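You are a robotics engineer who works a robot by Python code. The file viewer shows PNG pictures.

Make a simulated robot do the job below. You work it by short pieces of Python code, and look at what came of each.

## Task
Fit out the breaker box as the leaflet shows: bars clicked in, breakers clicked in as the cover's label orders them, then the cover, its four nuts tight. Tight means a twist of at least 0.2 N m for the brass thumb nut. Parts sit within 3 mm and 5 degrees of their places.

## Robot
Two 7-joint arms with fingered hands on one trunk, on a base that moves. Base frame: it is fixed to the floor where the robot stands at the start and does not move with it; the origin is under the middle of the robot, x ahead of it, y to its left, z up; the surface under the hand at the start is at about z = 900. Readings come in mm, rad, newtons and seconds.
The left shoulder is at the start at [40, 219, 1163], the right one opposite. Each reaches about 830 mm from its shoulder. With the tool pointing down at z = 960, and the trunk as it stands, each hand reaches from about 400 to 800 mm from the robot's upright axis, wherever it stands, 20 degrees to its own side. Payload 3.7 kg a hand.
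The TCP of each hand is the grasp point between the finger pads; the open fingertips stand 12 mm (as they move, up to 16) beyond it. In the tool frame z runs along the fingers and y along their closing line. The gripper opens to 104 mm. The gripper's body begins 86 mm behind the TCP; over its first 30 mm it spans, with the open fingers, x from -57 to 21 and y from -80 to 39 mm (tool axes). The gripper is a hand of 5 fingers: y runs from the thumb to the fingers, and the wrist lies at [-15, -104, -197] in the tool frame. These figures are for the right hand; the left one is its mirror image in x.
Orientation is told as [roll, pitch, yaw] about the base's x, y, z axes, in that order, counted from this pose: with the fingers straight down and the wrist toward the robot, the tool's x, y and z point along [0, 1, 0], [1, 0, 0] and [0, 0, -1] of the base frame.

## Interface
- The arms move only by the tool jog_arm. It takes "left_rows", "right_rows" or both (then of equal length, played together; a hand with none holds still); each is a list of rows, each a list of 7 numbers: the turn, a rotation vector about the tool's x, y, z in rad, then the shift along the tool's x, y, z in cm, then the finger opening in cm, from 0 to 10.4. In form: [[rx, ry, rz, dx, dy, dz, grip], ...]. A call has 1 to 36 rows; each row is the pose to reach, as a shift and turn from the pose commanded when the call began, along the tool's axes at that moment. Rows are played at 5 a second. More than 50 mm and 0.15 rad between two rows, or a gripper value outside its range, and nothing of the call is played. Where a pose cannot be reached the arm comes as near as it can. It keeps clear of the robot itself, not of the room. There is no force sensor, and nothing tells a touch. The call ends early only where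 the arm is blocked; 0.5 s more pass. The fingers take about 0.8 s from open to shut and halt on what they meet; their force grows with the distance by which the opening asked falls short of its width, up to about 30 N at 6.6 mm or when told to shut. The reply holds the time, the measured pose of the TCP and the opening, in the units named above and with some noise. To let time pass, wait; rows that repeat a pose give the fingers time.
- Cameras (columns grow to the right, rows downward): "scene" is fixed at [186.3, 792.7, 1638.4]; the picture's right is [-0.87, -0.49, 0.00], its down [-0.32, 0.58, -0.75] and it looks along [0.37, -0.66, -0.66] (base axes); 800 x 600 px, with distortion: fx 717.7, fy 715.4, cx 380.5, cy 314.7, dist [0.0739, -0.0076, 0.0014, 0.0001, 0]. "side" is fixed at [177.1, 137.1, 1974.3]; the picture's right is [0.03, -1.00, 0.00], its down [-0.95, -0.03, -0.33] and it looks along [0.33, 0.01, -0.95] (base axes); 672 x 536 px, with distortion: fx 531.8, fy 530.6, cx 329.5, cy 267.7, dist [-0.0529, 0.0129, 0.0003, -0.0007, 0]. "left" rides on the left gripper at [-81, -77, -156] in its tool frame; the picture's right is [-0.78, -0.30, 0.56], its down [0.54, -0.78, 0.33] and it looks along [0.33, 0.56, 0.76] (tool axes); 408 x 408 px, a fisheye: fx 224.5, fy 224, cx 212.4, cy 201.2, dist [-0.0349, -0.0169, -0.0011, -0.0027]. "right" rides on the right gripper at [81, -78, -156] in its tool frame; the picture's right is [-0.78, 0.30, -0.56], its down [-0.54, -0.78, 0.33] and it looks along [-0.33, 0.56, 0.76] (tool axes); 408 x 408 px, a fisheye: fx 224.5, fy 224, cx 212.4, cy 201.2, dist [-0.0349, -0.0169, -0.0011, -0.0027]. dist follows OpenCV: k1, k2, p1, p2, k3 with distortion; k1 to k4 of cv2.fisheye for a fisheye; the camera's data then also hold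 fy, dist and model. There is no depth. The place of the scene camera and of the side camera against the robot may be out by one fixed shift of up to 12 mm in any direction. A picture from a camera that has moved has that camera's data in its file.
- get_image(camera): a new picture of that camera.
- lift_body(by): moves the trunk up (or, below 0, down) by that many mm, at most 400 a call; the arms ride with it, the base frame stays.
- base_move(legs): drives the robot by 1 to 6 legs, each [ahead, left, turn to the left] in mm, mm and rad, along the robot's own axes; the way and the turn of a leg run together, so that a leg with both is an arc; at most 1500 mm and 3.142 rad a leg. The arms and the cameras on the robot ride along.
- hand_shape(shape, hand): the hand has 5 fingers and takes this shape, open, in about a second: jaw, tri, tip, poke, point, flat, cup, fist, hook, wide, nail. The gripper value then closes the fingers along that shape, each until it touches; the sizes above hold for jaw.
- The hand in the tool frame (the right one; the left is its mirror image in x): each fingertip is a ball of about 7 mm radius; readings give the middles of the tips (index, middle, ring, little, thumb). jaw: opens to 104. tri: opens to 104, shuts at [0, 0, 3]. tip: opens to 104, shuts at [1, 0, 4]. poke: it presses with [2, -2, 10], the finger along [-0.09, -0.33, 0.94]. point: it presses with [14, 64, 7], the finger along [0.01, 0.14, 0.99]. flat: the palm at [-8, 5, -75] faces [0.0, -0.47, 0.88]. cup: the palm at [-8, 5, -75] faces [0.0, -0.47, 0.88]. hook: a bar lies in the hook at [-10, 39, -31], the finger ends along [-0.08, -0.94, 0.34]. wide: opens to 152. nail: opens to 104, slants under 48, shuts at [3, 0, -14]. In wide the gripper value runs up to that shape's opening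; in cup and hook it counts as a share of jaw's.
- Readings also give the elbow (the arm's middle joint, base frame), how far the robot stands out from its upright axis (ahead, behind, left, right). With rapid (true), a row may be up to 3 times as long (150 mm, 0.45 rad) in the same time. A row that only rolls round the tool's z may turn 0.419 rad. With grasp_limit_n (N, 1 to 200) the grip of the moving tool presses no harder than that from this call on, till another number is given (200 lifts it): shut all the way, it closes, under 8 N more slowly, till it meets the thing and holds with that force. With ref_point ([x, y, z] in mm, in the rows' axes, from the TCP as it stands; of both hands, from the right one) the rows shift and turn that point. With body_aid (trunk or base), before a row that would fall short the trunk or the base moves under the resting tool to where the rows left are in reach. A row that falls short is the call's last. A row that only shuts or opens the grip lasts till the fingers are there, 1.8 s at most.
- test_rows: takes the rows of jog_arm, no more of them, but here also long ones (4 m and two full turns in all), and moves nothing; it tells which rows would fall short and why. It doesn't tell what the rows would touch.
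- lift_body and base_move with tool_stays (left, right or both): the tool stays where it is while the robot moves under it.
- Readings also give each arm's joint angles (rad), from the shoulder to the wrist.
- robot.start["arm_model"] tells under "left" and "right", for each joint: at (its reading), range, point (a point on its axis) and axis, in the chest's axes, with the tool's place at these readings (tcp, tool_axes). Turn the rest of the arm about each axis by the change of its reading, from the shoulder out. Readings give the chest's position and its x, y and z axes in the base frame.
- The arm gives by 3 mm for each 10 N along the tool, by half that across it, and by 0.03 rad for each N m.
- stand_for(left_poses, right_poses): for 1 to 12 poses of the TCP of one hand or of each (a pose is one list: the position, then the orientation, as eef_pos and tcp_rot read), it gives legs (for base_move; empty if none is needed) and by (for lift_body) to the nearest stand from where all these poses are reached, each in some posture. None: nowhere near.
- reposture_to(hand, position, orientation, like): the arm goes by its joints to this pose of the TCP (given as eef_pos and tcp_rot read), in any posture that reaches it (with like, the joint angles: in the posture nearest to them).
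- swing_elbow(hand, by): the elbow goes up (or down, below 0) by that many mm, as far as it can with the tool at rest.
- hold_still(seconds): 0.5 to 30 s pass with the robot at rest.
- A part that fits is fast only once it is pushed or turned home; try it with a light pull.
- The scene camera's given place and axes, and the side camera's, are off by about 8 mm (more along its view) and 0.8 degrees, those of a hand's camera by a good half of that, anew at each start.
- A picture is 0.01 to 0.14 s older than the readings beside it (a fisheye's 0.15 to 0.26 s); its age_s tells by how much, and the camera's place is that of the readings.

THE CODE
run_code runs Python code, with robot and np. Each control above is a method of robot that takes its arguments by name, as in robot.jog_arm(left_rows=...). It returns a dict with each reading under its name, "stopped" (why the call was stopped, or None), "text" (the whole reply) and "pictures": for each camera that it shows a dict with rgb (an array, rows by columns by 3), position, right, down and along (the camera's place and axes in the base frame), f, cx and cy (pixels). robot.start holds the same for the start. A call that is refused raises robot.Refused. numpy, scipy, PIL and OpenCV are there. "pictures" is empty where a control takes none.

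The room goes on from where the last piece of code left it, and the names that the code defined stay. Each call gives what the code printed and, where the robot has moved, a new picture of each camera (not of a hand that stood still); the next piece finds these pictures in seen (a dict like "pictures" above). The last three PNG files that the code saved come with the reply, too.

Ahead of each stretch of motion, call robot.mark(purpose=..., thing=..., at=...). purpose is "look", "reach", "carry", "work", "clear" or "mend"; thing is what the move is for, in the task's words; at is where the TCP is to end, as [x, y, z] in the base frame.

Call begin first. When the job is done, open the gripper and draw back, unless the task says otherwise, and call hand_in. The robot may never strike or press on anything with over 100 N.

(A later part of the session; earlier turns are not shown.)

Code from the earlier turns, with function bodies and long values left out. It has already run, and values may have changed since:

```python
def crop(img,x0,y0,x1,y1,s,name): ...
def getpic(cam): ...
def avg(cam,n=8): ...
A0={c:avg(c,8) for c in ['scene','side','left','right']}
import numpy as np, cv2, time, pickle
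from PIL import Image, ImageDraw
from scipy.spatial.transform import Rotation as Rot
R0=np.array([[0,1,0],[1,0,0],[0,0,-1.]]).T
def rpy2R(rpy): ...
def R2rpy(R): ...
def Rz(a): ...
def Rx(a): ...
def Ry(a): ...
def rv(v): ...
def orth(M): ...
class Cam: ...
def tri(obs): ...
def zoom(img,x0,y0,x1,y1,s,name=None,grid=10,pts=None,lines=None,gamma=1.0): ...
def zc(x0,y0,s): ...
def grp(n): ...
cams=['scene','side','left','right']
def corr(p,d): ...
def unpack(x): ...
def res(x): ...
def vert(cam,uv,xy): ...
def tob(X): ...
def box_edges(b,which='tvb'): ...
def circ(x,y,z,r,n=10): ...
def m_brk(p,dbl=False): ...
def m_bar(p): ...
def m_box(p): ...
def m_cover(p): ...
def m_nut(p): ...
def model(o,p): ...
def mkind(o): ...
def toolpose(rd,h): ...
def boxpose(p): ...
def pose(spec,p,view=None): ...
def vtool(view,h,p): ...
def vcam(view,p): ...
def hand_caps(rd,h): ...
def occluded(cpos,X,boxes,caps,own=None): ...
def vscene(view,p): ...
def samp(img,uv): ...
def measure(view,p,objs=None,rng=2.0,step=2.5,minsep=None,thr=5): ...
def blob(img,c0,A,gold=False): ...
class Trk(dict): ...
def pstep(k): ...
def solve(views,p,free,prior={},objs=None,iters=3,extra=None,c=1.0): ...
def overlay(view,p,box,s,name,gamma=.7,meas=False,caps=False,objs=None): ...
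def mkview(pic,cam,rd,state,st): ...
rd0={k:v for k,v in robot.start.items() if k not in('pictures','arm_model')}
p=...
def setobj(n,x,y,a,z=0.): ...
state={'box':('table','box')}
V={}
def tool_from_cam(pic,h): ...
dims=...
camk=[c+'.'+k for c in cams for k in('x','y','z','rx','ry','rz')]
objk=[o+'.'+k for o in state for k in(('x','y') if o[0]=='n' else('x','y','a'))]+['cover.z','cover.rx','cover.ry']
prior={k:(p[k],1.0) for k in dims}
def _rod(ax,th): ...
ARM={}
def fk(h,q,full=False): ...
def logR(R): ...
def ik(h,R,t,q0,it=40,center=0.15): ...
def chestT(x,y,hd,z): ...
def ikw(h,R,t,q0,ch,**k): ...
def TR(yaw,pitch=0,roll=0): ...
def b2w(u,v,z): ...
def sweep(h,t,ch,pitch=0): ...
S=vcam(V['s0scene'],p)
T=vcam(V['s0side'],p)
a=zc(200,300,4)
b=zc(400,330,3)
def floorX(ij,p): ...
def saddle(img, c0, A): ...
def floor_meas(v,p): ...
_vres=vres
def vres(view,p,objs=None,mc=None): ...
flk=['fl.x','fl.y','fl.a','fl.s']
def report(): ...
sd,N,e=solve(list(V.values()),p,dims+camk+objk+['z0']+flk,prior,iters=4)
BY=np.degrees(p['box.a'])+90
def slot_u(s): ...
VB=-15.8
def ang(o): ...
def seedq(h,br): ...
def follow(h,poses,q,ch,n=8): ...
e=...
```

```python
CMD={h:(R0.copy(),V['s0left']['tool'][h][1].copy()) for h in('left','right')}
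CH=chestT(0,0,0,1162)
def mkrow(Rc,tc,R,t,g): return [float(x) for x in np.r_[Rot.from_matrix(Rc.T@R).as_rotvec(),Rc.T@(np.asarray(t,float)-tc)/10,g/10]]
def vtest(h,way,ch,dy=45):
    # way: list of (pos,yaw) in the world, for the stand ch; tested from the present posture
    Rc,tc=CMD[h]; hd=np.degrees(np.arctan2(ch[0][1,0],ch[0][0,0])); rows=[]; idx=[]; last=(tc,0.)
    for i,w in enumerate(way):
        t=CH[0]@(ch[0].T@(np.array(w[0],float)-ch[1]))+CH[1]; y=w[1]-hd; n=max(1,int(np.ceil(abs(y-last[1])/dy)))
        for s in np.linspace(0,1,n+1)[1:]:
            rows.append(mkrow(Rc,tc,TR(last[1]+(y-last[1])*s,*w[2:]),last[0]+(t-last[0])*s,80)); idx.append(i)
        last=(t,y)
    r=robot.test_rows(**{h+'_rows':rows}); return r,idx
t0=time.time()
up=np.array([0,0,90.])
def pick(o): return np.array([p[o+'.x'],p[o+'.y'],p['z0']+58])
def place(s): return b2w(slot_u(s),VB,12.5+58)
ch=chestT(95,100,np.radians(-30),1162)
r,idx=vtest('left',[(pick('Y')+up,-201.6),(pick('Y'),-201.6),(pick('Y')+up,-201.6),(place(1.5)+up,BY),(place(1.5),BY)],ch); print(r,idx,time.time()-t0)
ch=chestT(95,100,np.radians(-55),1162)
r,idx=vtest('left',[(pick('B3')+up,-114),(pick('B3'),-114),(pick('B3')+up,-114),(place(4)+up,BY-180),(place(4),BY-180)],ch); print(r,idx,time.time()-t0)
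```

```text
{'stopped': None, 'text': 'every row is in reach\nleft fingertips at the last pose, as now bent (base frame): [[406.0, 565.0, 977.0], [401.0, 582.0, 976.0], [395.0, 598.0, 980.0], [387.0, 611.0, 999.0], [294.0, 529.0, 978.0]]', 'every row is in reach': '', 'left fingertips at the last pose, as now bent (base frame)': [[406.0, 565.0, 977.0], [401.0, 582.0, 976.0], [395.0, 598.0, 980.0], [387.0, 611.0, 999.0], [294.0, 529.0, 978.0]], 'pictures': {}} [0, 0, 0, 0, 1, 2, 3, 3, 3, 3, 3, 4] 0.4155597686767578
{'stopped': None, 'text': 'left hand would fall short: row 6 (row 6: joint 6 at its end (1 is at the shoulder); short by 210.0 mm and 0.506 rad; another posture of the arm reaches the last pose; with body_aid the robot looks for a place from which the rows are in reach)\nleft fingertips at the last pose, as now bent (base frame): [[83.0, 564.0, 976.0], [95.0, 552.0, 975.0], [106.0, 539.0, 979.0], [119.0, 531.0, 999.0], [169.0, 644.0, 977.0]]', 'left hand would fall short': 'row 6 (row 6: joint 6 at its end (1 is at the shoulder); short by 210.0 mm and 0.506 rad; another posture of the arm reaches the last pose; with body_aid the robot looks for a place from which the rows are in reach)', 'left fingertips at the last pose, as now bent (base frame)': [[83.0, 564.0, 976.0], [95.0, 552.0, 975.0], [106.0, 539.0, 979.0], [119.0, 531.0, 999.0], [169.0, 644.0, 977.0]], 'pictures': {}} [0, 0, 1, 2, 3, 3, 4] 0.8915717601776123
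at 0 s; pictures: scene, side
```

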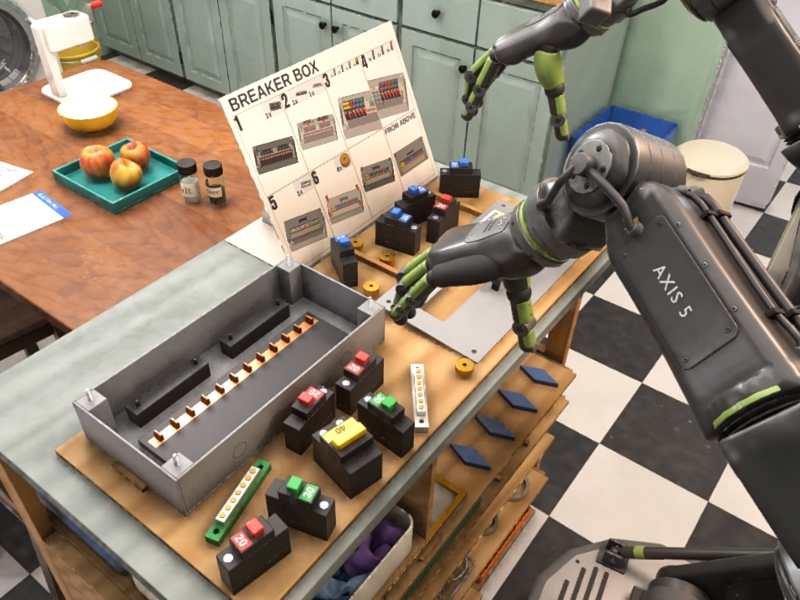

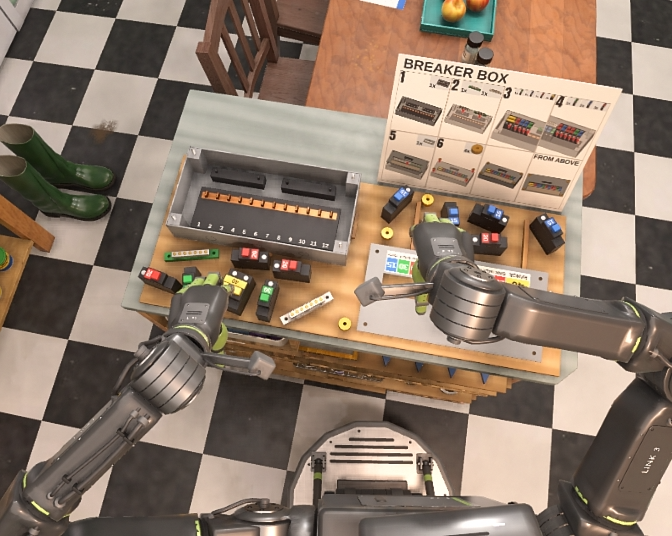

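```python
lib4=r'''
def rodv(ax,th):
    K=np.array([[0,-ax[2],ax[1]],[ax[2],0,-ax[0]],[-ax[1],ax[0],0]]); th=np.asarray(th)[...,None,None]
    return np.eye(3)+np.sin(th)*K+(1-np.cos(th))*(K@K)
def _ang(ax,u,v):
    u=u-(u@ax)[...,None]*ax; v=v-(v@ax)[...,None]*ax
    return np.arctan2(np.cross(u,v)@ax,(u*v).sum(-1))
def dec3(a1,a2,a3,R,sg):
    v=R@a3; c=a1@a2; al=(c*(a2@a3)-v@a1)/(c*c-1); be=(c*(v@a1)-a2@a3)/(c*c-1); cr=np.cross(a1,a2)
    g2=(1-al**2-be**2-2*al*be*c)/(cr@cr); z=al[...,None]*a1+be[...,None]*a2+sg*np.sqrt(np.maximum(g2,0))[...,None]*cr
    t2=_ang(a2,np.broadcast_to(a3,z.shape),z); t1=_ang(a1,z,v)
    R3=np.swapaxes(rodv(a1,t1)@rodv(a2,t2),-1,-2)@R; t3=_ang(a3,np.broadcast_to(a2,z.shape),R3@a2)
    return np.stack([t1,t2,t3],-1)
PSI=np.radians(np.arange(0,360,5.))
def aik(h,R,t,ch):
    a=ARM[h]; R=ch[0].T@R; t=ch[0].T@(np.asarray(t,float)-ch[1]); S=a['pt'][1]; W0=a['pt'][5]; E=a['pt'][3]; ax=a['ax']
    Rg=R@a['R'].T; W=t+Rg@(W0-a['tcp']); d=np.linalg.norm(W-S)
    if 'tab' not in a:
        q4=np.linspace(.15,a['rng'][3,1],200); w=E+rodv(ax[3],q4-a['at'][3])@(W0-E)-S; a['tab']=(q4,np.linalg.norm(w,axis=1))
    q4s,ds=a['tab']
    if d>ds[0] or d<ds[-1]: return None
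    q4=np.interp(-d,-ds,q4s); R4=rodv(ax[3],q4-a['at'][3]); w=(E+R4@(W0-E)-S)/d; u=(W-S)/d
    def fr(x,y): y=y-(y@x)*x; y/=np.linalg.norm(y); return np.stack([x,y,np.cross(x,y)],1)
    Rs=rodv(u,PSI)@(fr(u,np.array([0,0,1.]))@fr(w,E-S).T)
    Rw=np.swapaxes(Rs@R4,-1,-2)@Rg; Q=np.zeros((2,2,len(PSI),7)); Q[...,3]=q4
    for i,s in enumerate((1,-1)):
        Q[i,:,:,:3]=dec3(ax[0],ax[1],ax[2],Rs,s)+a['at'][:3]; Q[:,i,:,4:]=dec3(ax[4],ax[5],ax[6],Rw,s)+a['at'][4:]
    mid=a['rng'].mean(1); Q=(Q-mid+np.pi)%(2*np.pi)-np.pi+mid
    m=np.minimum(Q-a['rng'][:,0],a['rng'][:,1]-Q).min(-1); el=(S+Rs@(E-S))@ch[0].T+ch[1]
    return Q,m,el,d
def marg(h,R,t,ch,zmin=1060):
    r=aik(h,R,t,ch)
    if r is None: return np.array([-1.,-1.])
    Q,m,el,d=r; m=np.minimum(m,(605-d)/80); m=np.where(el[:,2]>zmin,m,-1); m=m.max(0)
    neg=Q[0,:,:,5]<0
    return np.array([np.where(neg,m,-1).max(),np.where(~neg,m,-1).max()])
'''
open('lib4.py','w').write(lib4); exec(lib4)
for h in('left','right'):
    Q,m,el,d=aik(h,*CMD[h],CH); k=np.unravel_index(np.abs(Q-rd0[h+'_joint angles']).max(-1).argmin(),m.shape); print(k,Q[k],m[k],el[k[2]])
def stand(y,hd,z=1162,gap=0): return chestT(80+.162*y-gap,y,np.radians(hd),z)
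def show(h,y,hds,items,z=1162):
    print(h,'base y',y,'z',z); print(' '*14+''.join('%10d'%hd for hd in hds))
    for nm,t,yaw in items:
        s=''
        for hd in hds:
            m=np.minimum(marg(h,TR(yaw),t,stand(y,hd,z)),marg(h,TR(yaw),t+[0,0,70],stand(y,hd,z))); s+=' %4s/%-4s'%tuple('%.2f'%x if x>0 else '-' for x in m)
        print('%-9s%5d'%(nm,yaw)+s)
Li=[(o,pick(o),ang(o)) for o in 'Y G1 G2 R1 R2 R3'.split()]+[('R2',pick('R2'),ang('R2')-180)]+[('s%g'%s,place(s),BY) for s in(1.5,6,11)]+[('barL',b2w(-80,62,45),BY),('barR',b2w(80,62,45),BY),('barL',b2w(-80,62,45),BY-90),('barR',b2w(80,62,45),BY-90),('barL',b2w(-80,62,45),BY+90),('barR',b2w(80,62,45),BY+90)]
for y in(50,150,250): show('left',y,[-60,-45,-30,-15,0,15],Li)
Ri=[(o,pick(o),ang(o)+k) for o in 'B1 B2 B3 R4 B4'.split() for k in(0,180)]+[('s%g'%s,place(s),BY+k) for s in(4,5,8,12) for k in(0,180)]
for y in(0,150,250): show('right',y,[-15,0,15,30,45,60],Ri)
```

```text
.44/0.44
G2         166 0.19/0.19 0.23/0.23 0.35/0.35 0.26/0.26 0.23/0.23 0.20/0.23
R1        -109    -/0.17 0.13/0.27 0.28/0.34 0.29/0.42 0.27/0.34 0.20/0.21
R2          86 0.05/0.05 0.11/0.11 0.23/0.25 0.23/0.23 0.28/0.28 0.35/0.35
R3         -97 0.10/0.34 0.29/0.33 0.40/0.40 0.56/0.56 0.66/0.77 0.63/0.74
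R2         -93 0.05/0.29 0.21/0.43 0.55/0.61 0.58/0.72 0.60/0.65 0.53/0.64
s1.5        -9 0.52/0.52 0.66/0.66 0.67/0.64 0.80/0.44 0.88/0.24 0.84/0.07
s6          -9 0.37/0.37 0.35/0.35 0.42/0.42 0.58/0.58 0.81/0.54 0.91/0.39
s11         -9 0.08/0.08 0.14/0.14 0.28/0.28 0.49/0.49 0.73/0.73 0.70/0.70
barL        -9 0.68/0.68 0.77/0.77 0.86/0.59 0.90/0.37 0.93/0.20 0.23/0.10
barR        -9 0.40/0.40 0.46/0.46 0.61/0.61 0.80/0.74 0.91/0.64 0.53/0.41
barL       -99 0.26/0.31 0.31/0.36 0.15/0.15    -/-       -/-       -/-   
barR       -99 0.48/0.48 0.56/0.68 0.56/0.60 0.41/0.41    -/-       -/-   
barL        80 0.82/0.65 0.60/0.63 0.37/0.41 0.33/0.33 0.21/0.21    -/-   
barR        80 0.51/0.56 0.36/0.36 0.21/0.21 0.27/0.27 0.18/0.18    -/-   
left base y 150 z 1162
                     -60       -45       -30       -15         0        15
Y          158 0.12/0.12 0.20/0.20 0.35/0.35 0.23/0.23 0.26/0.26 0.18/0.22
G1           6    -/-       -/-       -/-       -/-    0.05/0.05 0.26/0.26
G2         166 0.06/0.06 0.18/0.18 0.35/0.36 0.33/0.33 0.29/0.35 0.22/0.28
R1        -109 0.25/0.28 0.22/0.35 0.39/0.43 0.41/0.55 0.39/0.47 0.37/0.43
R2          86    -/-    0.05/0.09 0.01/0.25 0.09/0.22 0.24/0.33 0.34/0.34
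R3         -97 0.06/0.11 0.15/0.15 0.28/0.28 0.48/0.48 0.72/0.68 0.72/0.75
R2         -93 0.11/0.32 0.31/0.31 0.39/0.39 0.56/0.56 0.71/0.79 0.66/0.78
s1.5        -9 0.40/0.40 0.38/0.38 0.45/0.45 0.60/0.56 0.83/0.50 0.92/0.35
s6          -9 0.13/0.13 0.17/0.17 0.30/0.30 0.49/0.49 0.73/0.73 0.75/0.68
s11         -9    -/-    0.12/0.12 0.31/0.31 0.54/0.54 0.78/0.78 0.46/0.46
barL        -9 0.52/0.52 0.55/0.55 0.67/0.65 0.87/0.58 0.90/0.49 0.56/0.24
barR        -9 0.29/0.29 0.41/0.41 0.60/0.60 0.77/0.76 0.75/0.75 0.34/0.34
barL       -99 0.44/0.44 0.49/0.62 0.49/0.49 0.21/0.21    -/-       -/-   
barR       -99 0.59/0.59 0.67/0.79 0.67/0.72 0.59/0.59    -/-       -/-   
barL        80 0.65/0.66 0.43/0.44 0.24/0.24 0.27/0.27 0.25/0.25    -/-   
barR        80 0.31/0.38 0.24/0.24 0.20/0.20 0.25/0.25    -/-       -/-   
left base y 250 z 1162
                     -60       -45       -30       -15         0        15
Y          158 0.06/0.06 0.20/0.20 0.34/0.34 0.33/0.34 0.27/0.34 0.20/0.23
G1           6    -/-       -/-       -/-       -/-       -/-    0.19/0.19
G2         166 0.08/0.08 0.25/0.25 0.37/0.47 0.34/0.45 0.29/0.41 0.20/0.20
R1        -109 0.32/0.36 0.25/0.34 0.37/0.37 0.49/0.49 0.54/0.60 0.49/0.62
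R2          86 0.02/0.02 0.03/0.21 0.00/0.21 0.08/0.30 0.21/0.34 0.15/0.15
R3         -97    -/-    0.10/0.10 0.29/0.29 0.51/0.39 0.75/0.55 0.52/0.52
R2         -93 0.09/0.10 0.15/0.15 0.29/0.29 0.49/0.46 0.73/0.62 0.72/0.71
s1.5        -9 0.15/0.15 0.19/0.19 0.31/0.31 0.50/0.50 0.74/0.74 0.77/0.65
s6          -9    -/-    0.11/0.11 0.29/0.29 0.51/0.51 0.76/0.76 0.53/0.53
s11         -9 0.05/0.05 0.24/0.24 0.46/0.46 0.67/0.67 0.52/0.52 0.19/0.19
barL        -9 0.34/0.34 0.42/0.42 0.59/0.59 0.82/0.77 0.87/0.73 0.46/0.46
barR        -9 0.29/0.29 0.47/0.47 0.66/0.66 0.75/0.75 0.49/0.49 0.08/0.08
barL       -99 0.52/0.52 0.63/0.73 0.63/0.66 0.51/0.51    -/-       -/-   
barR       -99 0.77/0.71 0.78/0.64 0.75/0.74 0.54/0.54    -/-       -/-   
barL        80 0.41/0.49 0.32/0.32 0.19/0.19 0.28/0.28 0.08/0.08    -/-   
barR        80 0.21/0.27 0.16/0.16 0.21/0.21 0.08/0.08    -/-       -/-   
right base y 0 z 1162
                     -15         0        15        30        45        60
B1         137    -/-       -/-       -/-    0.36/0.38 0.37/0.47 0.41/0.54
B1         317    -/-    0.35/0.35 0.43/0.43 0.32/0.32 0.35/0.35 0.38/0.38
B2           0 0.64/0.64 0.75/0.75 0.53/0.53 0.32/0.32 0.16/0.16 0.08/0.08
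B2         180    -/-       -/-    0.02/0.02 0.16/0.17 0.24/0.32 0.27/0.42
B3          65 0.44/0.44 0.81/0.62 0.82/0.50 0.74/0.61 0.47/0.52 0.36/0.40
B3         245    -/-    0.12/0.12 0.13/0.13 0.16/0.23 0.33/0.42 0.62/0.62
R4         -93 0.28/0.28 0.26/0.26 0.21/0.21 0.17/0.24 0.17/0.29 0.23/0.23
R4          86 0.62/0.72 0.67/0.76 0.70/0.74 0.64/0.64 0.39/0.48 0.12/0.38
B4        -153    -/-    0.09/0.11 0.27/0.33 0.36/0.51 0.42/0.65 0.48/0.69
B4          26 0.97/0.17 0.86/0.21 0.66/0.42 0.55/0.55 0.54/0.54 0.40/0.40
s4          -9    -/-       -/-       -/-       -/-    0.50/0.50 0.42/0.42
s4         170    -/-       -/-       -/-       -/-       -/-       -/-   
s5          -9    -/-       -/-       -/-    0.09/0.09 0.50/0.50 0.41/0.41
s5         170    -/-       -/-       -/-       -/-       -/-       -/-   
s8          -9    -/-       -/-    0.13/0.13 0.52/0.52 0.44/0.44 0.34/0.34
s8         170    -/-       -/-       -/-       -/-       -/-    0.23/0.25
s12         -9    -/-    0.17/0.17 0.51/0.51 0.50/0.50 0.38/0.38 0.35/0.35
s12        170    -/-       -/-       -/-       -/-    0.24/0.28 0.30/0.38
right base y 150 z 1162
                     -15         0        15        30        45        60
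B1         137    -/-       -/-    0.22/0.24 0.29/0.38 0.32/0.45 0.30/0.37
B1         317 0.45/0.45 0.50/0.50 0.39/0.39 0.44/0.44 0.30/0.30 0.19/0.19
B2           0 0.89/0.66 0.65/0.65 0.44/0.44 0.29/0.29 0.23/0.23 0.27/0.27
B2         180    -/-       -/-    0.13/0.15 0.23/0.30 0.28/0.44 0.30/0.46
B3          65 0.23/0.23 0.67/0.71 0.65/0.72 0.64/0.65 0.37/0.37 0.32/0.32
B3         245 0.07/0.07 0.20/0.20 0.20/0.23 0.37/0.43 0.64/0.66 0.68/0.68
R4         -93 0.32/0.32 0.25/0.25 0.32/0.32 0.36/0.36 0.31/0.31 0.30/0.30
R4          86 0.45/0.50 0.51/0.55 0.53/0.66 0.50/0.55 0.21/0.34 0.18/0.28
B4        -153    -/-    0.09/0.09 0.33/0.44 0.42/0.61 0.50/0.69 0.51/0.64
B4          26 0.70/0.53 0.86/0.52 0.79/0.63 0.54/0.54 0.36/0.36 0.11/0.11
s4          -9    -/-       -/-    0.36/0.36 0.54/0.54 0.44/0.44 0.36/0.36
s4         170    -/-       -/-       -/-       -/-    0.18/0.20 0.27/0.29
s5          -9    -/-    0.06/0.06 0.44/0.44 0.52/0.52 0.42/0.42 0.41/0.41
s5         170    -/-       -/-       -/-       -/-    0.23/0.24 0.29/0.37
s8          -9    -/-    0.35/0.35 0.59/0.59 0.49/0.49 0.35/0.35 0.21/0.21
s8         170    -/-       -/-       -/-    0.17/0.20 0.28/0.28 0.31/0.42
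s12         -9 0.35/0.35 0.64/0.64 0.56/0.56 0.35/0.35 0.14/0.14    -/-   
s12        170    -/-       -/-    0.11/0.14 0.24/0.26 0.29/0.36 0.30/0.40
right base y 250 z 1162
                     -15         0        15        30        45        60
B1         137    -/-       -/-    0.17/0.17 0.24/0.33 0.26/0.36 0.25/0.27
B1         317 0.61/0.61 0.53/0.53 0.39/0.39 0.38/0.38 0.26/0.26 0.22/0.22
B2           0 0.91/0.38 0.71/0.48 0.53/0.47 0.43/0.43 0.43/0.43 0.48/0.48
B2         180    -/-       -/-    0.14/0.19 0.24/0.36 0.28/0.45 0.32/0.44
B3          65    -/-    0.41/0.41 0.53/0.65 0.51/0.57 0.36/0.36 0.16/0.22
B3         245 0.11/0.11 0.23/0.25 0.38/0.41 0.59/0.63 0.81/0.82 0.86/0.66
R4         -93 0.35/0.35 0.29/0.29 0.40/0.40 0.49/0.49 0.44/0.42 0.50/0.20
R4          86 0.09/0.09 0.38/0.38 0.41/0.54 0.37/0.45 0.26/0.29 0.09/0.19
B4        -153    -/-       -/-    0.26/0.26 0.43/0.54 0.47/0.56 0.32/0.32
B4          26 0.07/0.07 0.55/0.55 0.73/0.76 0.49/0.49 0.34/0.34 0.10/0.10
s4          -9    -/-    0.35/0.35 0.59/0.59 0.49/0.49 0.35/0.35 0.21/0.21
s4         170    -/-       -/-       -/-    0.17/0.20 0.28/0.28 0.31/0.42
s5          -9 0.09/0.09 0.43/0.43 0.57/0.57 0.49/0.49 0.34/0.34 0.14/0.14
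s5         170    -/-       -/-       -/-    0.20/0.23 0.29/0.29 0.31/0.43
s8          -9 0.35/0.35 0.64/0.64 0.56/0.56 0.35/0.35 0.15/0.15    -/-   
s8         170    -/-       -/-    0.11/0.13 0.24/0.27 0.29/0.36 0.30/0.40
s12         -9 0.65/0.65 0.60/0.60 0.36/0.36 0.15/0.15    -/-       -/-   
s12        170    -/-       -/0.00 0.18/0.18 0.26/0.27 0.28/0.37 0.29/0.43
at 0 s; pictures: none, as the robot has not moved
```

```python
def nodes(h,R,t,ch,zmin=1060):
    r=aik(h,R,t,ch)
    if r is None: return None
    Q,m,el,d=r; m=np.minimum(m,(607-d)/60); m=np.where(el[:,2]>zmin,m,-1); ok=m>0
    return Q[ok],m[ok],np.broadcast_to(el,Q.shape[:3]+(3,))[ok]
def lab(q): return ('N' if q[1]<np.pi/2 else 'F')+('+' if q[5]>0 else '-')
def dp(h,way,ch,start=None):
    Ps=[(np.array(way[0][0],float),way[0][1])]
    for (ta,ya),(tb,yb) in zip(way[:-1],way[1:]):
        k=max(1,int(abs(yb-ya)/10)+1,int(np.linalg.norm(tb-ta)/50)+1)
        Ps+=[(ta+(tb-ta)*s,ya+(yb-ya)*s) for s in np.linspace(0,1,k+1)[1:]]
    Ns=[nodes(h,TR(y),t,ch) for t,y in Ps]; out={}
    if any(n is None or not len(n[0]) for n in Ns): return out
    As=[np.abs(a[0][:,None]-b[0][None]).max(2)<.5 for a,b in zip(Ns[:-1],Ns[1:])]
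    L0=np.array([lab(q) for q in Ns[0][0]]); L1=np.array([lab(q) for q in Ns[-1][0]])
    for l in set(L0):
        v=np.where(L0==l,Ns[0][1],-1)
        for A,n in zip(As,Ns[1:]): v=np.minimum(np.where(A,v[:,None],-1).max(0),n[1])
        for l1 in set(L1):
            b=v[L1==l1].max()
            if b>0.03: out[str(l1)+'<'+str(l)]=round(float(b),2)
    return out
up=np.array([0,0,85.])
def carry(h,o,s,ch,yaws):
    for y in yaws:
        r=dp(h,[(place(s),BY),(place(s)+up,BY),(pick(o)+up,y),(pick(o),y)],ch)
        if r: print('   ',o,s,round(y),dict(sorted(r.items(),key=lambda x:-x[1])[:5]))
for y,hd in((150,15),(150,25),(200,20),(150,5),(100,-20),(150,-15)):
    ch=stand(y,hd); print('LEFT',y,hd)
    for o,s in(('Y',1.5),('R2',3),('G1',6),('R3',7),('R1',9),('G2',11)):
        a=ang(o); carry('left',o,s,ch,[a,a-360 if a>0 else a+360])
    if hd>10:
        print('RIGHT',y,hd)
        for o,s in(('B1',4),('B2',5),('B3',8),('R4',10),('B4',12)):
            a=ang(o); carry('right',o,s,ch,[a,a-360 if a>0 else a+360])
```

```text
LEFT 150 15
    Y 1.5 158 {'N+<N+': 0.19}
    Y 1.5 -202 {'N-<N-': 0.15}
    R2 3 86 {'N+<N+': 0.35, 'N-<N-': 0.35}
    G1 6 6 {'N+<N+': 0.26, 'N-<N-': 0.26}
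    R3 7 -97 {'N-<N-': 0.69}
    R1 9 -110 {'N-<N-': 0.34}
    R1 9 250 {'N+<N+': 0.04}
    G2 11 167 {'N+<N+': 0.14}
    G2 11 -193 {'N-<N-': 0.2}
RIGHT 150 15
    B1 4 137 {'N-<N-': 0.19}
    B2 5 1 {'N+<N+': 0.43, 'N-<N-': 0.43}
    B3 8 66 {'N-<N-': 0.56}
    R4 10 -93 {'N+<N+': 0.04, 'N-<N-': 0.04}
LEFT 150 25
    Y 1.5 158 {'N+<N+': 0.14}
    Y 1.5 -202 {'N-<N-': 0.05}
    R2 3 86 {'N+<N+': 0.2, 'N-<N-': 0.2}
    G1 6 6 {'N+<N+': 0.4, 'N-<N-': 0.4}
    R3 7 -97 {'N-<N-': 0.45}
    R1 9 -110 {'N-<N-': 0.29}
    G2 11 -193 {'N-<N-': 0.13}
RIGHT 150 25
    B1 4 137 {'N-<N-': 0.26}
    B2 5 1 {'F+<N+': 0.34, 'F-<N-': 0.34, 'N+<N+': 0.11, 'N-<N-': 0.11}
    B3 8 66 {'F-<N-': 0.42, 'N-<N-': 0.32}
    B3 8 -294 {'N+<N+': 0.03, 'F+<N+': 0.03}
    R4 10 -93 {'F+<F+': 0.03, 'F-<F-': 0.03}
    B4 12 -153 {'F+<F+': 0.14, 'F-<F-': 0.14}
LEFT 200 20
    Y 1.5 158 {'N+<N+': 0.15}
    Y 1.5 -202 {'N-<N-': 0.13}
    R2 3 86 {'N+<N+': 0.19, 'N-<N-': 0.19}
    G1 6 6 {'N+<N+': 0.28, 'N-<N-': 0.28}
    R3 7 -97 {'N-<N-': 0.47}
    R1 9 -110 {'N-<N-': 0.35}
    G2 11 -193 {'N-<N-': 0.17}
RIGHT 200 20
    B1 4 137 {'N-<N-': 0.21}
    B2 5 1 {'F+<N+': 0.38, 'F-<N-': 0.38, 'N+<N+': 0.19, 'N-<N-': 0.19}
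    B3 8 66 {'F-<N-': 0.43, 'N-<N-': 0.41}
    R4 10 -93 {'F+<F+': 0.06, 'F-<F-': 0.06}
    B4 12 -153 {'F+<F+': 0.18, 'F-<F-': 0.18}
LEFT 150 5
    Y 1.5 158 {'N+<N+': 0.21}
    Y 1.5 -202 {'N-<N-': 0.21}
    R2 3 86 {'N+<N+': 0.32, 'N-<N-': 0.29}
    G1 6 6 {'N+<N+': 0.12, 'N-<N-': 0.12}
    R3 7 -97 {'N-<N-': 0.75}
    R1 9 -110 {'N-<N-': 0.39}
    R1 9 250 {'N+<N+': 0.09}
    G2 11 167 {'N+<N+': 0.23}
    G2 11 -193 {'N-<N-': 0.24}
LEFT 100 -20
    Y 1.5 158 {'F+<N+': 0.21, 'F+<F+': 0.21}
    Y 1.5 -202 {'F-<N-': 0.24, 'F-<F-': 0.24, 'N+<N+': 0.08, 'N-<N-': 0.05, 'N-<F-': 0.05}
    R2 3 86 {'F+<N+': 0.21, 'F+<F+': 0.21, 'F-<N-': 0.13, 'F-<F-': 0.13, 'N+<N+': 0.09}
    R3 7 -97 {'N-<N-': 0.44, 'F-<F-': 0.44, 'N+<N+': 0.1}
    R3 7 263 {'N+<N+': 0.1, 'F+<F+': 0.03}
    R1 9 -110 {'F-<N-': 0.34, 'F-<F-': 0.34}
    R1 9 250 {'F+<F+': 0.17}
    G2 11 167 {'N+<N+': 0.16, 'F+<F+': 0.08}
    G2 11 -193 {'F-<F-': 0.29, 'N-<N-': 0.22}
LEFT 150 -15
    Y 1.5 158 {'N+<N+': 0.14, 'F+<F+': 0.12}
    Y 1.5 -202 {'F-<F-': 0.2, 'N-<N-': 0.18}
    R2 3 86 {'N+<N+': 0.2, 'N-<N-': 0.09, 'F+<F+': 0.06, 'F-<F-': 0.05}
    R3 7 -97 {'N-<N-': 0.46, 'F-<F-': 0.3}
    R3 7 263 {'N+<N+': 0.12}
    R1 9 -110 {'F-<N-': 0.38, 'F-<F-': 0.19, 'N-<N-': 0.18, 'N-<F-': 0.18}
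    R1 9 250 {'N+<F+': 0.06, 'F+<F+': 0.06}
    G2 11 167 {'N+<N+': 0.22}
    G2 11 -193 {'N-<N-': 0.3, 'F-<F-': 0.06}
at 0 s; pictures: none, as the robot has not moved
```

```python
t0=time.time()
def best(h,o,s,ch,yaws,br=None):
    out={}
    for y in yaws:
        r=dp(h,[(place(s),BY),(place(s)+up,BY),(pick(o)+up,y),(pick(o),y)],ch)
        for k,v in r.items():
            if k[:2]==k[3:]: out[k[:2]]=max(out.get(k[:2],0),v)
    return out
def fmt(d): return '%-15s'%' '.join('%s%.2f'%(k,v) for k,v in sorted(d.items(),key=lambda x:-x[1])[:2]).replace('0.','.')
LJ=(('Y',1.5),('R2',3),('G1',6),('R3',7),('R1',9),('G2',11)); RJ=(('B1',4),('B2',5),('B3',8),('R4',10),('B4',12))
for z in(1110,1170,1230):
  for y in(100,200):
    for hd in(-15,0,15):
        ch=stand(y,hd,z); print('L',z,y,'%3d'%hd,'|'.join(fmt(best('left',o,s,ch,[ang(o)]+([ang(o)-360] if ang(o)>120 else []))) for o,s in LJ))
for z in(1110,1170,1230):
  for y in(100,200):
    for hd in(10,25,40):
        ch=stand(y,hd,z); print('R',z,y,'%3d'%hd,'|'.join(fmt(best('right',o,s,ch,[ang(o)]+([ang(o)+360] if ang(o)<-120 else []))) for o,s in RJ))
print(time.time()-t0)
```

```text
L 1110 100 -15 F-.15 F+.09    |N+.14 N-.14    |               |N-.52 F-.42    |F-.25          |N-.17 F-.17    
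L 1110 100   0 N+.09 N-.09    |N+.27 N-.27    |N+.16 F+.16    |N-.64 F-.12    |N-.21 F-.03    |N-.16 N+.15    
L 1110 100  15 N+.10          |N-.32 N+.23    |N+.35 N-.35    |N-.58          |N-.18          |N+.11 N-.09    
L 1110 200 -15 N-.18 N+.12    |N+.20 N-.14    |               |N-.49 F-.23    |N-.21 F-.10    |N-.21 N+.18    
L 1110 200   0 N+.16 N-.15    |N+.29 N-.28    |               |N-.73          |N-.36          |N+.17 N-.17    
L 1110 200  15 N+.14 N-.07    |N+.23 N-.23    |N+.23 N-.23    |N-.56          |N-.33          |N-.11          
L 1170 100 -15 F-.24 F+.16    |N+.17 F+.17    |               |N-.49 F-.37    |F-.29 N-.09    |N-.26 N+.19    
L 1170 100   0 N-.18 N+.17    |N+.30 N-.28    |N+.14 N-.14    |N-.71 F-.08    |N-.31          |N-.27 N+.22    
L 1170 100  15 N+.17 N-.11    |N-.35 N+.30    |N+.33 N-.33    |N-.66          |N-.29          |N+.21 N-.20    
L 1170 200 -15 N-.27 N+.19    |N+.25 N-.05    |               |N-.45 F-.19    |N-.28 F-.06    |N-.32 N+.26    
L 1170 200   0 N-.25 N+.23    |N+.34 N-.20    |               |N-.68          |N-.46          |N-.29 N+.24    
L 1170 200  15 N+.23 N-.18    |N+.26 N-.26    |N+.21 N-.21    |N-.58          |N-.43          |N-.22 N+.04    
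L 1230 100 -15 N-.19 F+.18    |N+.22 N-.10    |               |N-.45 F-.25    |N-.20 F-.19    |N-.32 N+.25    
L 1230 100   0 N-.25 N+.22    |N+.32 N-.22    |N+.14 N-.14    |N-.68          |N-.40          |N-.34 N+.28    
L 1230 100  15 N+.22 N-.18    |N-.38 N+.36    |N+.34 N-.34    |N-.74          |N-.37          |N-.31 N+.25    
L 1230 200 -15 N-.35 N+.24    |N+.28          |               |N-.41 F-.08    |N-.35          |N-.43 N+.30    
L 1230 200   0 N-.35 N+.28    |N+.35 N-.14    |               |N-.65          |N-.56          |N-.37 N+.27    
L 1230 200  15 N+.28 N-.28    |N+.25 N-.25    |N+.21 N-.21    |N-.59          |N-.47          |N-.30 N+.06    
R 1110 100  10                |N+.05 N-.05    |N-.39          |N+.11 N-.11    |               
R 1110 100  25 N-.19          |N+.15 N-.15    |N-.34          |               |F+.07 F-.07    
R 1110 100  40 N-.18          |               |F-.10          |F+.19 F-.19    |F+.18 F-.18    
R 1110 200  10                |N+.46 N-.46    |N-.47          |N+.05 N-.05    |F+.05 F-.05    
R 1110 200  25 N-.12          |               |N-.18 F-.07    |F+.19 F-.19    |F+.22 F-.22    
R 1110 200  40 F-.10 N-.06    |F+.16 F-.16    |F-.28          |F+.17 F-.17    |F+.14 F-.14    
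R 1170 100  10                |N+.10 N-.10    |N-.41          |N+.17 N-.17    |               
R 1170 100  25 N-.30          |N+.21 N-.21    |N-.43          |               |               
R 1170 100  40 N-.28          |               |F-.06          |F+.18 F-.18    |F+.28 F-.28    
R 1170 200  10 N-.14          |N+.48 N-.48    |N-.57          |N+.08 N-.08    |               
R 1170 200  25 N-.22          |N+.10 N-.10    |N-.28          |F+.14 F-.14    |F+.27 F-.27    
R 1170 200  40 N-.13 F-.06    |F+.12 F-.12    |F-.19          |F+.14 F-.14    |F+.11 F-.11    
R 1230 100  10                |N+.12 N-.12    |N-.42          |N+.21 N-.21    |N+.08 N-.08    
R 1230 100  25 N-.38          |N+.31 N-.31    |N-.43          |               |               
R 1230 100  40 N-.36          |N+.05 N-.05    |N-.04          |F+.09 F-.09    |F+.20 F-.20    
R 1230 200  10 N-.24          |N+.47 N-.47    |N-.54          |N+.15 N-.15    |N+.08 N-.08    
R 1230 200  25 N-.31          |N+.23 N-.23    |N-.25          |F+.07 F-.07    |F+.17 F-.17    
R 1230 200  40 N-.37          |F+.05 F-.05    |               |F+.09 F-.09    |F+.10 F-.10    
18.520365715026855
at 0 s; pictures: none, as the robot has not moved
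```

```python
def dp2(h,way,ch):
    Ps=[way[0]]
    for (ta,ya),(tb,yb) in zip(way[:-1],way[1:]):
        ya=np.array(ya,float); yb=np.array(yb,float)
        k=max(1,int(np.abs(yb-ya).max()/10)+1,int(np.linalg.norm(tb-ta)/50)+1)
        Ps+=[(ta+(tb-ta)*s,ya+(yb-ya)*s) for s in np.linspace(0,1,k+1)[1:]]
    Ns=[nodes(h,TR(*y),t,ch) for t,y in Ps]; out={}
    if any(n is None or not len(n[0]) for n in Ns): return out
    As=[np.abs(a[0][:,None]-b[0][None]).max(2)<.5 for a,b in zip(Ns[:-1],Ns[1:])]
    L0=np.array([lab(q) for q in Ns[0][0]]); L1=np.array([lab(q) for q in Ns[-1][0]])
    for l in set(L0):
        v=np.where(L0==l,Ns[0][1],-1)
        for A,n in zip(As,Ns[1:]): v=np.minimum(np.where(A,v[:,None],-1).max(0),n[1])
        for l1 in set(L1):
            b=v[L1==l1].max()
            if b>0.03: out[str(l)+'>'+str(l1)]=round(float(b),2)
    return out
for y,hd in((160,10),(160,5),(160,0),(190,8)):
  ch=chestT(75+.162*y,y,np.radians(hd),1228); print(y,hd)
  for roll in(15,25):
    for o,u in(('wbar',-80),('gbar',80)):
        a=np.degrees(p[o+'.a']); t=np.array([p[o+'.x'],p[o+'.y'],927]); tp=b2w(u,62,48); U=np.array([0,0,90])
        print('  ',roll,o,dp2('left',[(t,(a,0,roll)),(t+U,(a,0,roll)),(tp+[0,0,60],(BY-90,0,roll)),(tp,(BY-90,0,roll))],ch))
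  print('  L','|'.join(fmt(best('left',o,s,ch,[ang(o)]+([ang(o)-360] if ang(o)>120 else []))) for o,s in LJ))
  print('  R','|'.join(fmt(best('right',o,s,ch,[ang(o)]+([ang(o)+360] if ang(o)<-120 else []))) for o,s in RJ))
S=vcam(V['s0scene'],p); T=vcam(V['s0side'],p)
a=zc(200,300,4); b=zc(400,330,3)
for nm,u,v in [('shelf top',a(1227,366),b(529,134)),('shelf2',a(1186,382),b(508,215)),('shelf4',a(1084,414),b(446,445)),('bolt',a(841,569),b(532,694))]:
    X,r=tri([(T,u),(S,v)]); print(nm,X,r)
print([T.onz(a(*q),200).round().tolist() for q in [(270,305),(420,322),(740,376),(1084,414)]])
print([T.onz(a(*q),235)[:2].round().tolist() for q in [(360,760),(405,630),(490,535),(615,486),(750,485),(870,540),(955,630),(1012,770)]])
# leaflet corners
for nm,u,v in [('TL',(398.5,53.5),(218.5,98)),('TR',(622,88.5),(391,20)),('BR',(561,211.5),(437,175.5))]:
    X,r=tri([(T,np.array(u)),(S,np.array(v))]); print(nm,X,r)
print(T.onz(np.array([377.5,181.5]),905))
```

```text
160 10
   15 wbar {}
   15 gbar {}
   25 wbar {}
   25 gbar {'N+>N+': 0.48, 'N->N-': 0.48}
  L N-.28 N+.26    |N+.38 N-.28    |N+.19 N-.19    |N-.79          |N-.49          |N-.32 N+.21    
  R N-.20          |N+.36 N-.36    |N-.58          |N+.18 N-.18    |N+.08 N-.08    
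160 5
   15 wbar {}
   15 gbar {'N+>N+': 0.29, 'N->N-': 0.29}
   25 wbar {'N->N-': 0.11}
   25 gbar {'N+>N+': 0.64, 'N->N-': 0.64}
  L N-.30 N+.27    |N+.34 N-.22    |N+.13 N-.13    |N-.75          |N-.49          |N-.36 N+.28    
  R                |N+.24 N-.24    |N-.50          |N+.25 N-.25    |N+.09 N-.09    
160 0
   15 wbar {'N->N-': 0.1}
   15 gbar {'N+>N+': 0.61, 'N->N-': 0.61}
   25 wbar {'N->N-': 0.05}
   25 gbar {'N+>N+': 0.57, 'N->N-': 0.57}
  L N-.31 N+.27    |N+.33 N-.16    |N+.06 N-.06    |N-.67          |N-.49          |N-.37 N+.29    
  R                |N+.10 N-.10    |N-.39          |N+.27 N-.27    |N+.06 N-.06    
190 8
   15 wbar {}
   15 gbar {'N+>N+': 0.1, 'N->N-': 0.1}
   25 wbar {'N->N-': 0.2}
   25 gbar {'N+>N+': 0.49, 'N->N-': 0.49}
  L N-.30 N+.27    |N+.36 N-.24    |N+.14 N-.14    |N-.77          |N-.51          |N-.34 N+.18    
  R N-.14          |N+.42 N-.42    |N-.60          |N+.21 N-.21    |N+.08 N-.08    
shelf top [ 319.82 -333.88  552.85] [ 0.02  0.89 -0.64 -0.27]
shelf2 [ 317.92 -330.45  471.91] [ 0.01  0.41 -0.28 -0.12]
shelf4 [ 317.22 -327.75  198.23] [ 0.    0.24 -0.16 -0.06]
bolt [ 193.64 -117.41  247.98] [ 0.   -0.08  0.05  0.02]
[[397.0, 344.0, 200.0], [385.0, 219.0, 200.0], [345.0, -45.0, 200.0], [318.0, -327.0, 200.0]]
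[[47.0, 253.0], [143.0, 221.0], [215.0, 157.0], [254.0, 59.0], [257.0, -49.0], [216.0, -143.0], [149.0, -207.0], [46.0, -247.0]]
TL [ 877.     14.34 1175.95] [-0.02 -0.07  0.05  0.03]
TR [ 808.29 -398.52 1176.69] [ 0.09  0.42 -0.36 -0.21]
BR [ 686.38 -380.96  899.69] [-0.03 -0.18  0.14  0.08]
[750.1   33.07 905.  ]
at 0 s; pictures: none, as the robot has not moved
```

```python
for y,hd in((160,-5),(160,-10)):
  ch=chestT(74+.162*y,y,np.radians(hd),1225); print(y,hd)
  for roll in(10,20,25):
    for o,u in(('wbar',-80),('gbar',80)):
        a=np.degrees(p[o+'.a']); t=np.array([p[o+'.x'],p[o+'.y'],927]); tp=b2w(u,62,48); U=np.array([0,0,90])
        print('  ',roll,o,dp2('left',[(t,(a,0,roll)),(t+U,(a,0,roll)),(tp+[0,0,60],(BY-90,0,roll)),(tp,(BY-90,0,roll))],ch))
  print('  L','|'.join(fmt(best('left',o,s,ch,[ang(o)]+([ang(o)-360] if ang(o)>120 else []))) for o,s in LJ))
LOG=[]
def keep(r,tag=''):
    global RD
    if 'left_eef_pos' in r or 'right_eef_pos' in r:
        RD={**RD,**{k:v for k,v in r.items() if k!='pictures'}}
    LOG.append((tag,{k:v for k,v in r.items() if k!='pictures'},{c:{k:v for k,v in q.items() if k!='rgb'} for c,q in r.get('pictures',{}).items()}))
    if r.get('stopped'): print('STOPPED',r['stopped'])
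    return r
RD=dict(rd0)
robot.mark(purpose='reach',thing='white bar',at=[449,184,927])
th=np.radians(-6); d=Rz(-th/2)@[98,160,0]
r=keep(robot.base_move(legs=[[float(d[0]),float(d[1]),float(th)]]),'base'); print(r['text'])
r=keep(robot.lift_body(by=62),'lift'); print(r['text'])
r=keep(robot.hand_shape(shape='tip',hand='left'),'shape'); print(r['text'])
```

```text
160 -5
   10 wbar {'N->N-': 0.07}
   10 gbar {'N+>N+': 0.64, 'N->N-': 0.64}
   20 wbar {}
   20 gbar {'N+>N+': 0.57, 'N->N-': 0.57}
   25 wbar {}
   25 gbar {'N+>N+': 0.51, 'N->N-': 0.51}
  L N-.29 N+.24    |N+.32 N-.12    |               |N-.59          |N-.48          |N-.40 N+.30    
160 -10
   10 wbar {}
   10 gbar {'N+>N+': 0.65, 'N->N-': 0.65}
   20 wbar {}
   20 gbar {'N+>N+': 0.52, 'F+>N+': 0.52, 'N->N-': 0.52, 'F->N-': 0.52}
   25 wbar {}
   25 gbar {'N+>N+': 0.46, 'F+>N+': 0.46, 'N->N-': 0.46, 'F->N-': 0.46}
  L N-.29 N+.24    |N+.28 N-.07    |               |N-.51 F-.07    |N-.43          |N-.39 N+.28    
t: 2.2
left_eef_pos: [477.6, 420.2, 1184.5]
left_tcp_rot: [-0.002, 0.003, -0.099]
left_grip_width: 103.6
left_shape: jaw
left_fingertips: [[-6.0, 58.2, 2.5], [10.5, 58.9, 4.1], [28.3, 60.2, 0.6], [42.3, 57.7, -18.6], [-0.1, -58.7, 2.2]]
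left_joint angles: [0.112, 1.997, 0.553, 2.192, 1.861, -1.344, 0.813]
left_elbow: [190.1, 656.2, 1305.7]
right_eef_pos: [521.2, 121.8, 1248.3]
right_tcp_rot: [-0.002, 0.003, -0.099]
right_grip_width: 103.7
right_shape: jaw
right_fingertips: [[5.8, 58.6, 3.5], [-10.4, 58.7, 3.8], [-28.2, 59.2, 0.0], [-42.6, 57.2, -19.2], [0.2, -58.6, 2.1]]
right_joint angles: [2.241, 0.293, -1.419, 1.628, -1.536, 1.728, -1.801]
right_elbow: [348.6, -158.6, 1357.0]
trunk travel left (down, up): [-400.0, 71.0]
robot x, y, heading: [99.5, 160.9, -0.101]
stands out: [503.0, 344.0, 584.0, 351.0]
chest position: [98.7, 162.5, 1163.5]
chest axes: [[0.9951, -0.0994, -0.0015], [0.0994, 0.995, -0.0022], [0.0017, 0.002, 1.0]]
t: 3.5
left_eef_pos: [478.8, 420.9, 1246.3]
left_tcp_rot: [-0.004, 0.0, -0.099]
left_grip_width: 103.6
left_shape: jaw
left_fingertips: [[-6.0, 58.2, 2.5], [10.5, 58.9, 4.1], [28.3, 60.2, 0.6], [42.3, 57.7, -18.6], [-0.1, -58.7, 2.2]]
left_joint angles: [0.113, 1.995, 0.553, 2.192, 1.859, -1.346, 0.813]
left_elbow: [187.4, 659.4, 1363.8]
right_eef_pos: [521.5, 120.4, 1309.3]
right_tcp_rot: [-0.002, 0.003, -0.099]
right_grip_width: 103.7
right_shape: jaw
right_fingertips: [[5.8, 58.6, 3.5], [-10.4, 58.7, 3.8], [-28.2, 59.2, 0.0], [-42.6, 57.2, -19.2], [0.2, -58.6, 2.1]]
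right_joint angles: [2.241, 0.291, -1.419, 1.63, -1.536, 1.728, -1.799]
right_elbow: [344.8, -158.8, 1417.7]
trunk travel left (down, up): [-462.0, 9.0]
robot x, y, heading: [99.4, 160.8, -0.101]
stands out: [503.0, 297.0, 584.0, 351.0]
chest position: [98.3, 161.9, 1224.2]
chest axes: [[0.995, -0.0994, -0.0018], [0.0994, 0.995, -0.0016], [0.0019, 0.0014, 1.0]]
t: 4.4
left_eef_pos: [477.8, 420.2, 1247.2]
left_tcp_rot: [-0.005, 0.001, -0.098]
left_grip_width: 103.3
left_shape: tip
left_fingertips: [[-0.2, 57.7, 2.6], [8.9, -4.2, -42.1], [25.2, -8.9, -50.0], [35.6, -9.9, -56.4], [-0.1, -58.7, 2.2]]
left_joint angles: [0.113, 1.997, 0.553, 2.19, 1.861, -1.346, 0.812]
left_elbow: [187.4, 659.4, 1363.8]
right_eef_pos: [521.2, 121.0, 1310.4]
right_tcp_rot: [-0.002, 0.003, -0.099]
right_grip_width: 103.7
right_shape: jaw
right_fingertips: [[5.8, 58.6, 3.5], [-10.4, 58.7, 3.8], [-28.2, 59.2, 0.0], [-42.6, 57.2, -19.2], [0.2, -58.6, 2.1]]
right_joint angles: [2.241, 0.291, -1.419, 1.628, -1.536, 1.73, -1.801]
right_elbow: [346.5, -156.8, 1419.5]
trunk travel left (down, up): [-462.0, 9.0]
robot x, y, heading: [99.4, 160.8, -0.101]
stands out: [503.0, 297.0, 583.0, 352.0]
chest position: [97.8, 161.8, 1224.2]
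chest axes: [[0.995, -0.0994, -0.0013], [0.0994, 0.995, -0.0015], [0.0015, 0.0013, 1.0]]
at 4 s; pictures: scene, right, left, side
```

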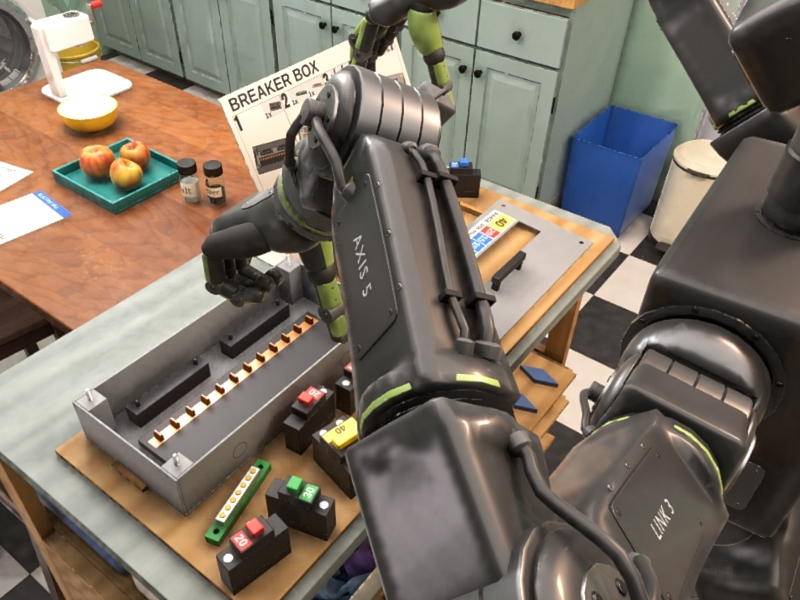

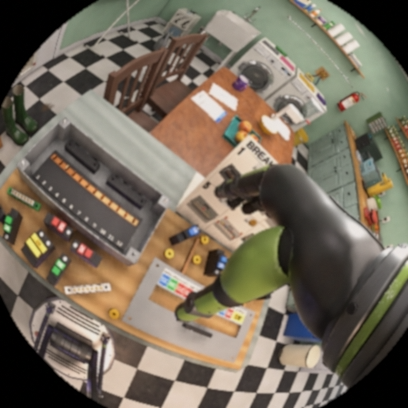

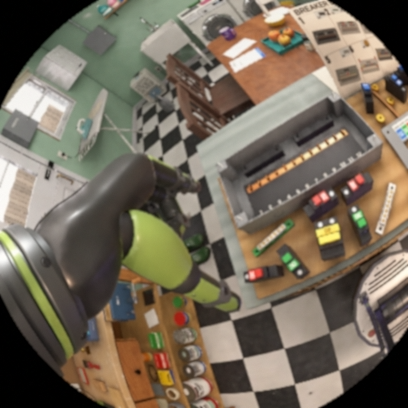

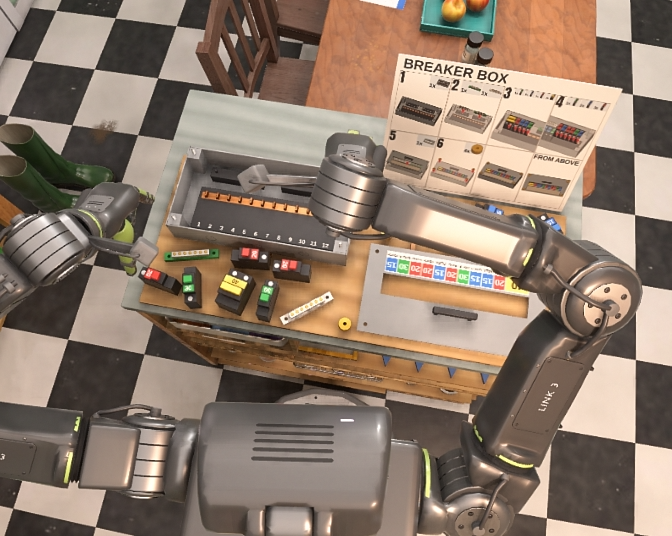

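```python
lib5=r'''
def hand_caps(rd,h,tool=None):
    Rt,tt=toolpose(rd,h) if tool is None else tool; m=np.array([1 if h=='right' else -1,1,1]); W=lambda q:tt+Rt@(np.array(q,float)*m)
    tips=np.array(rd[h+'_fingertips'])*m; Cp=[]
    wr=W([-15,-104,-197])
    Cp+=[(np.array(rd[h+'_elbow']),wr,62),(wr,W([-15,-62,-140]),46),(W([0,-45,-115]),W([3,18,-84]),24),(W([-32,-45,-115]),W([-36,15,-84]),24),(W([-16,-45,-115]),W([-16,18,-84]),26),(W([81,-78,-156])-Rt@np.array([-.33*m[0],.56,.76])*22,W([20,-90,-175]),-24)]
    for i,k in enumerate([(8,27,-79),(-11,29,-81),(-28,27,-78),(-44,20,-76)]):
        k=np.array(k,float); t=tips[i]; d=t-k; L=np.linalg.norm(d); tot=[93,96,92,76][i]
        n=np.array([0,d[2],-d[1]])/max(np.hypot(d[1],d[2]),1); bu=np.sqrt(max(tot**2-L**2,0))/2*.75
        m1=k+d*(.42 if bu<20 else .15)+n*bu; m2=k+d*.78+n*bu*(.7 if bu<20 else .9)
        Cp+=[(W(k),W(m1),12),(W(m1),W(m2),10.5),(W(m2),W(t),9)]
    t=tips[4]; k=np.array([2,-32,-92.]); m1=k+(t-k)*.42+[0,-2,0]; m2=k+(t-k)*.74+[0,-3,0]
    Cp+=[(W(k),W(m1),19),(W(m1),W(m2),12.5),(W(m2),W(t),10)]
    ca=np.array(rd['chest axes']).T; cp=np.array(rd['chest position']); s=1 if h=='left' else -1
    Cp.append((cp+ca@[39,219*s,0],np.array(rd[h+'_elbow']),66)); Cp.append((cp+ca@[30,110*s,0],cp+ca@[30,0,0],125))
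    return Cp
NST=[0]; LASTCAM={}
def snap(cams=('scene','side','left','right'),n=3):
    NST[0]+=1; st='s%d'%NST[0]; pics={c:avg(c,n) for c in cams}; tool={}
    for h in('left','right'):
        tool[h]=tool_from_cam(pics[h],h) if h in pics else toolpose(RD,h)
    caps=hand_caps(RD,'left',tool['left'])+hand_caps(RD,'right',tool['right']); out={}
    for c in cams:
        v=mkview(pics[c],c,RD,state,st); v['tool']=tool; v['caps']=caps; V[st+c]=v; out[c]=v
    print(st); return out
def addtool(st,h,sp=.4,sr=.001):
    ks=[]
    for k in('x','y','z','rx','ry','rz'):
        n='%s.%s.%s'%(st,h,k); p.setdefault(n,0.); prior[n]=(0,sr if k[0]=='r' else sp); ks.append(n)
    return ks
def drawcaps(v,box,s,name):
    cam=vcam(v,p); im=zoom(v['rgb'],*box,s,None,gamma=.6,grid=20)
    yy,xx=np.mgrid[box[1]:box[3],box[0]:box[2]]; uv=np.stack([xx.ravel(),yy.ravel()],1).astype(float); X=cam.pos+cam.ray(uv)*900
    oc=occluded(cam.pos,X,[],v['caps']).reshape(xx.shape).astype(np.uint8); oc=cv2.resize(oc,(im.shape[1],im.shape[0]),interpolation=cv2.INTER_NEAREST)
    cv2.drawContours(im,cv2.findContours(oc,cv2.RETR_LIST,cv2.CHAIN_APPROX_NONE)[0],-1,(255,0,255),1)
    Image.fromarray(im).save(name)
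'''
open('lib5.py','w').write(lib5); exec(lib5)
for k in V: V[k]['caps']=hand_caps(rd0,'left',V[k]['tool']['left'])+hand_caps(rd0,'right',V[k]['tool']['right'])
print([ (t,list(c)) for t,_,c in LOG])
W1=snap(n=5)
for h in('left','right'):
    R_,t_=W1[h]['tool'][h]; print(h,t_,R2rpy(R_)*1000,RD[h+'_eef_pos'],RD[h+'_tcp_rot'])
    for tag,rd,pc in LOG:
        if h in pc: R_,t_=tool_from_cam(pc[h],h); print('  ',tag,t_,R2rpy(R_)*1000,rd[h+'_eef_pos'],rd[h+'_tcp_rot'])
drawcaps(W1['scene'],(180,150,380,360),6,'a.png')
drawcaps(W1['left'],(0,100,300,408),4,'b.png')
overlay(W1['side'],p,(340,230,570,375),6,'c.png',caps=True)
```

```text
[('base', []), ('lift', []), ('shape', [])]
s1
left [ 476.29  420.27 1246.4 ] [ -1.55   0.99 -99.59] [477.8, 420.2, 1247.2] [-0.005, 0.001, -0.098]
right [ 522.39  120.87 1310.85] [ -3.32   0.22 -98.36] [521.2, 121.0, 1310.4] [-0.002, 0.003, -0.099]
at 4 s; pictures: a.png, b.png, c.png
```

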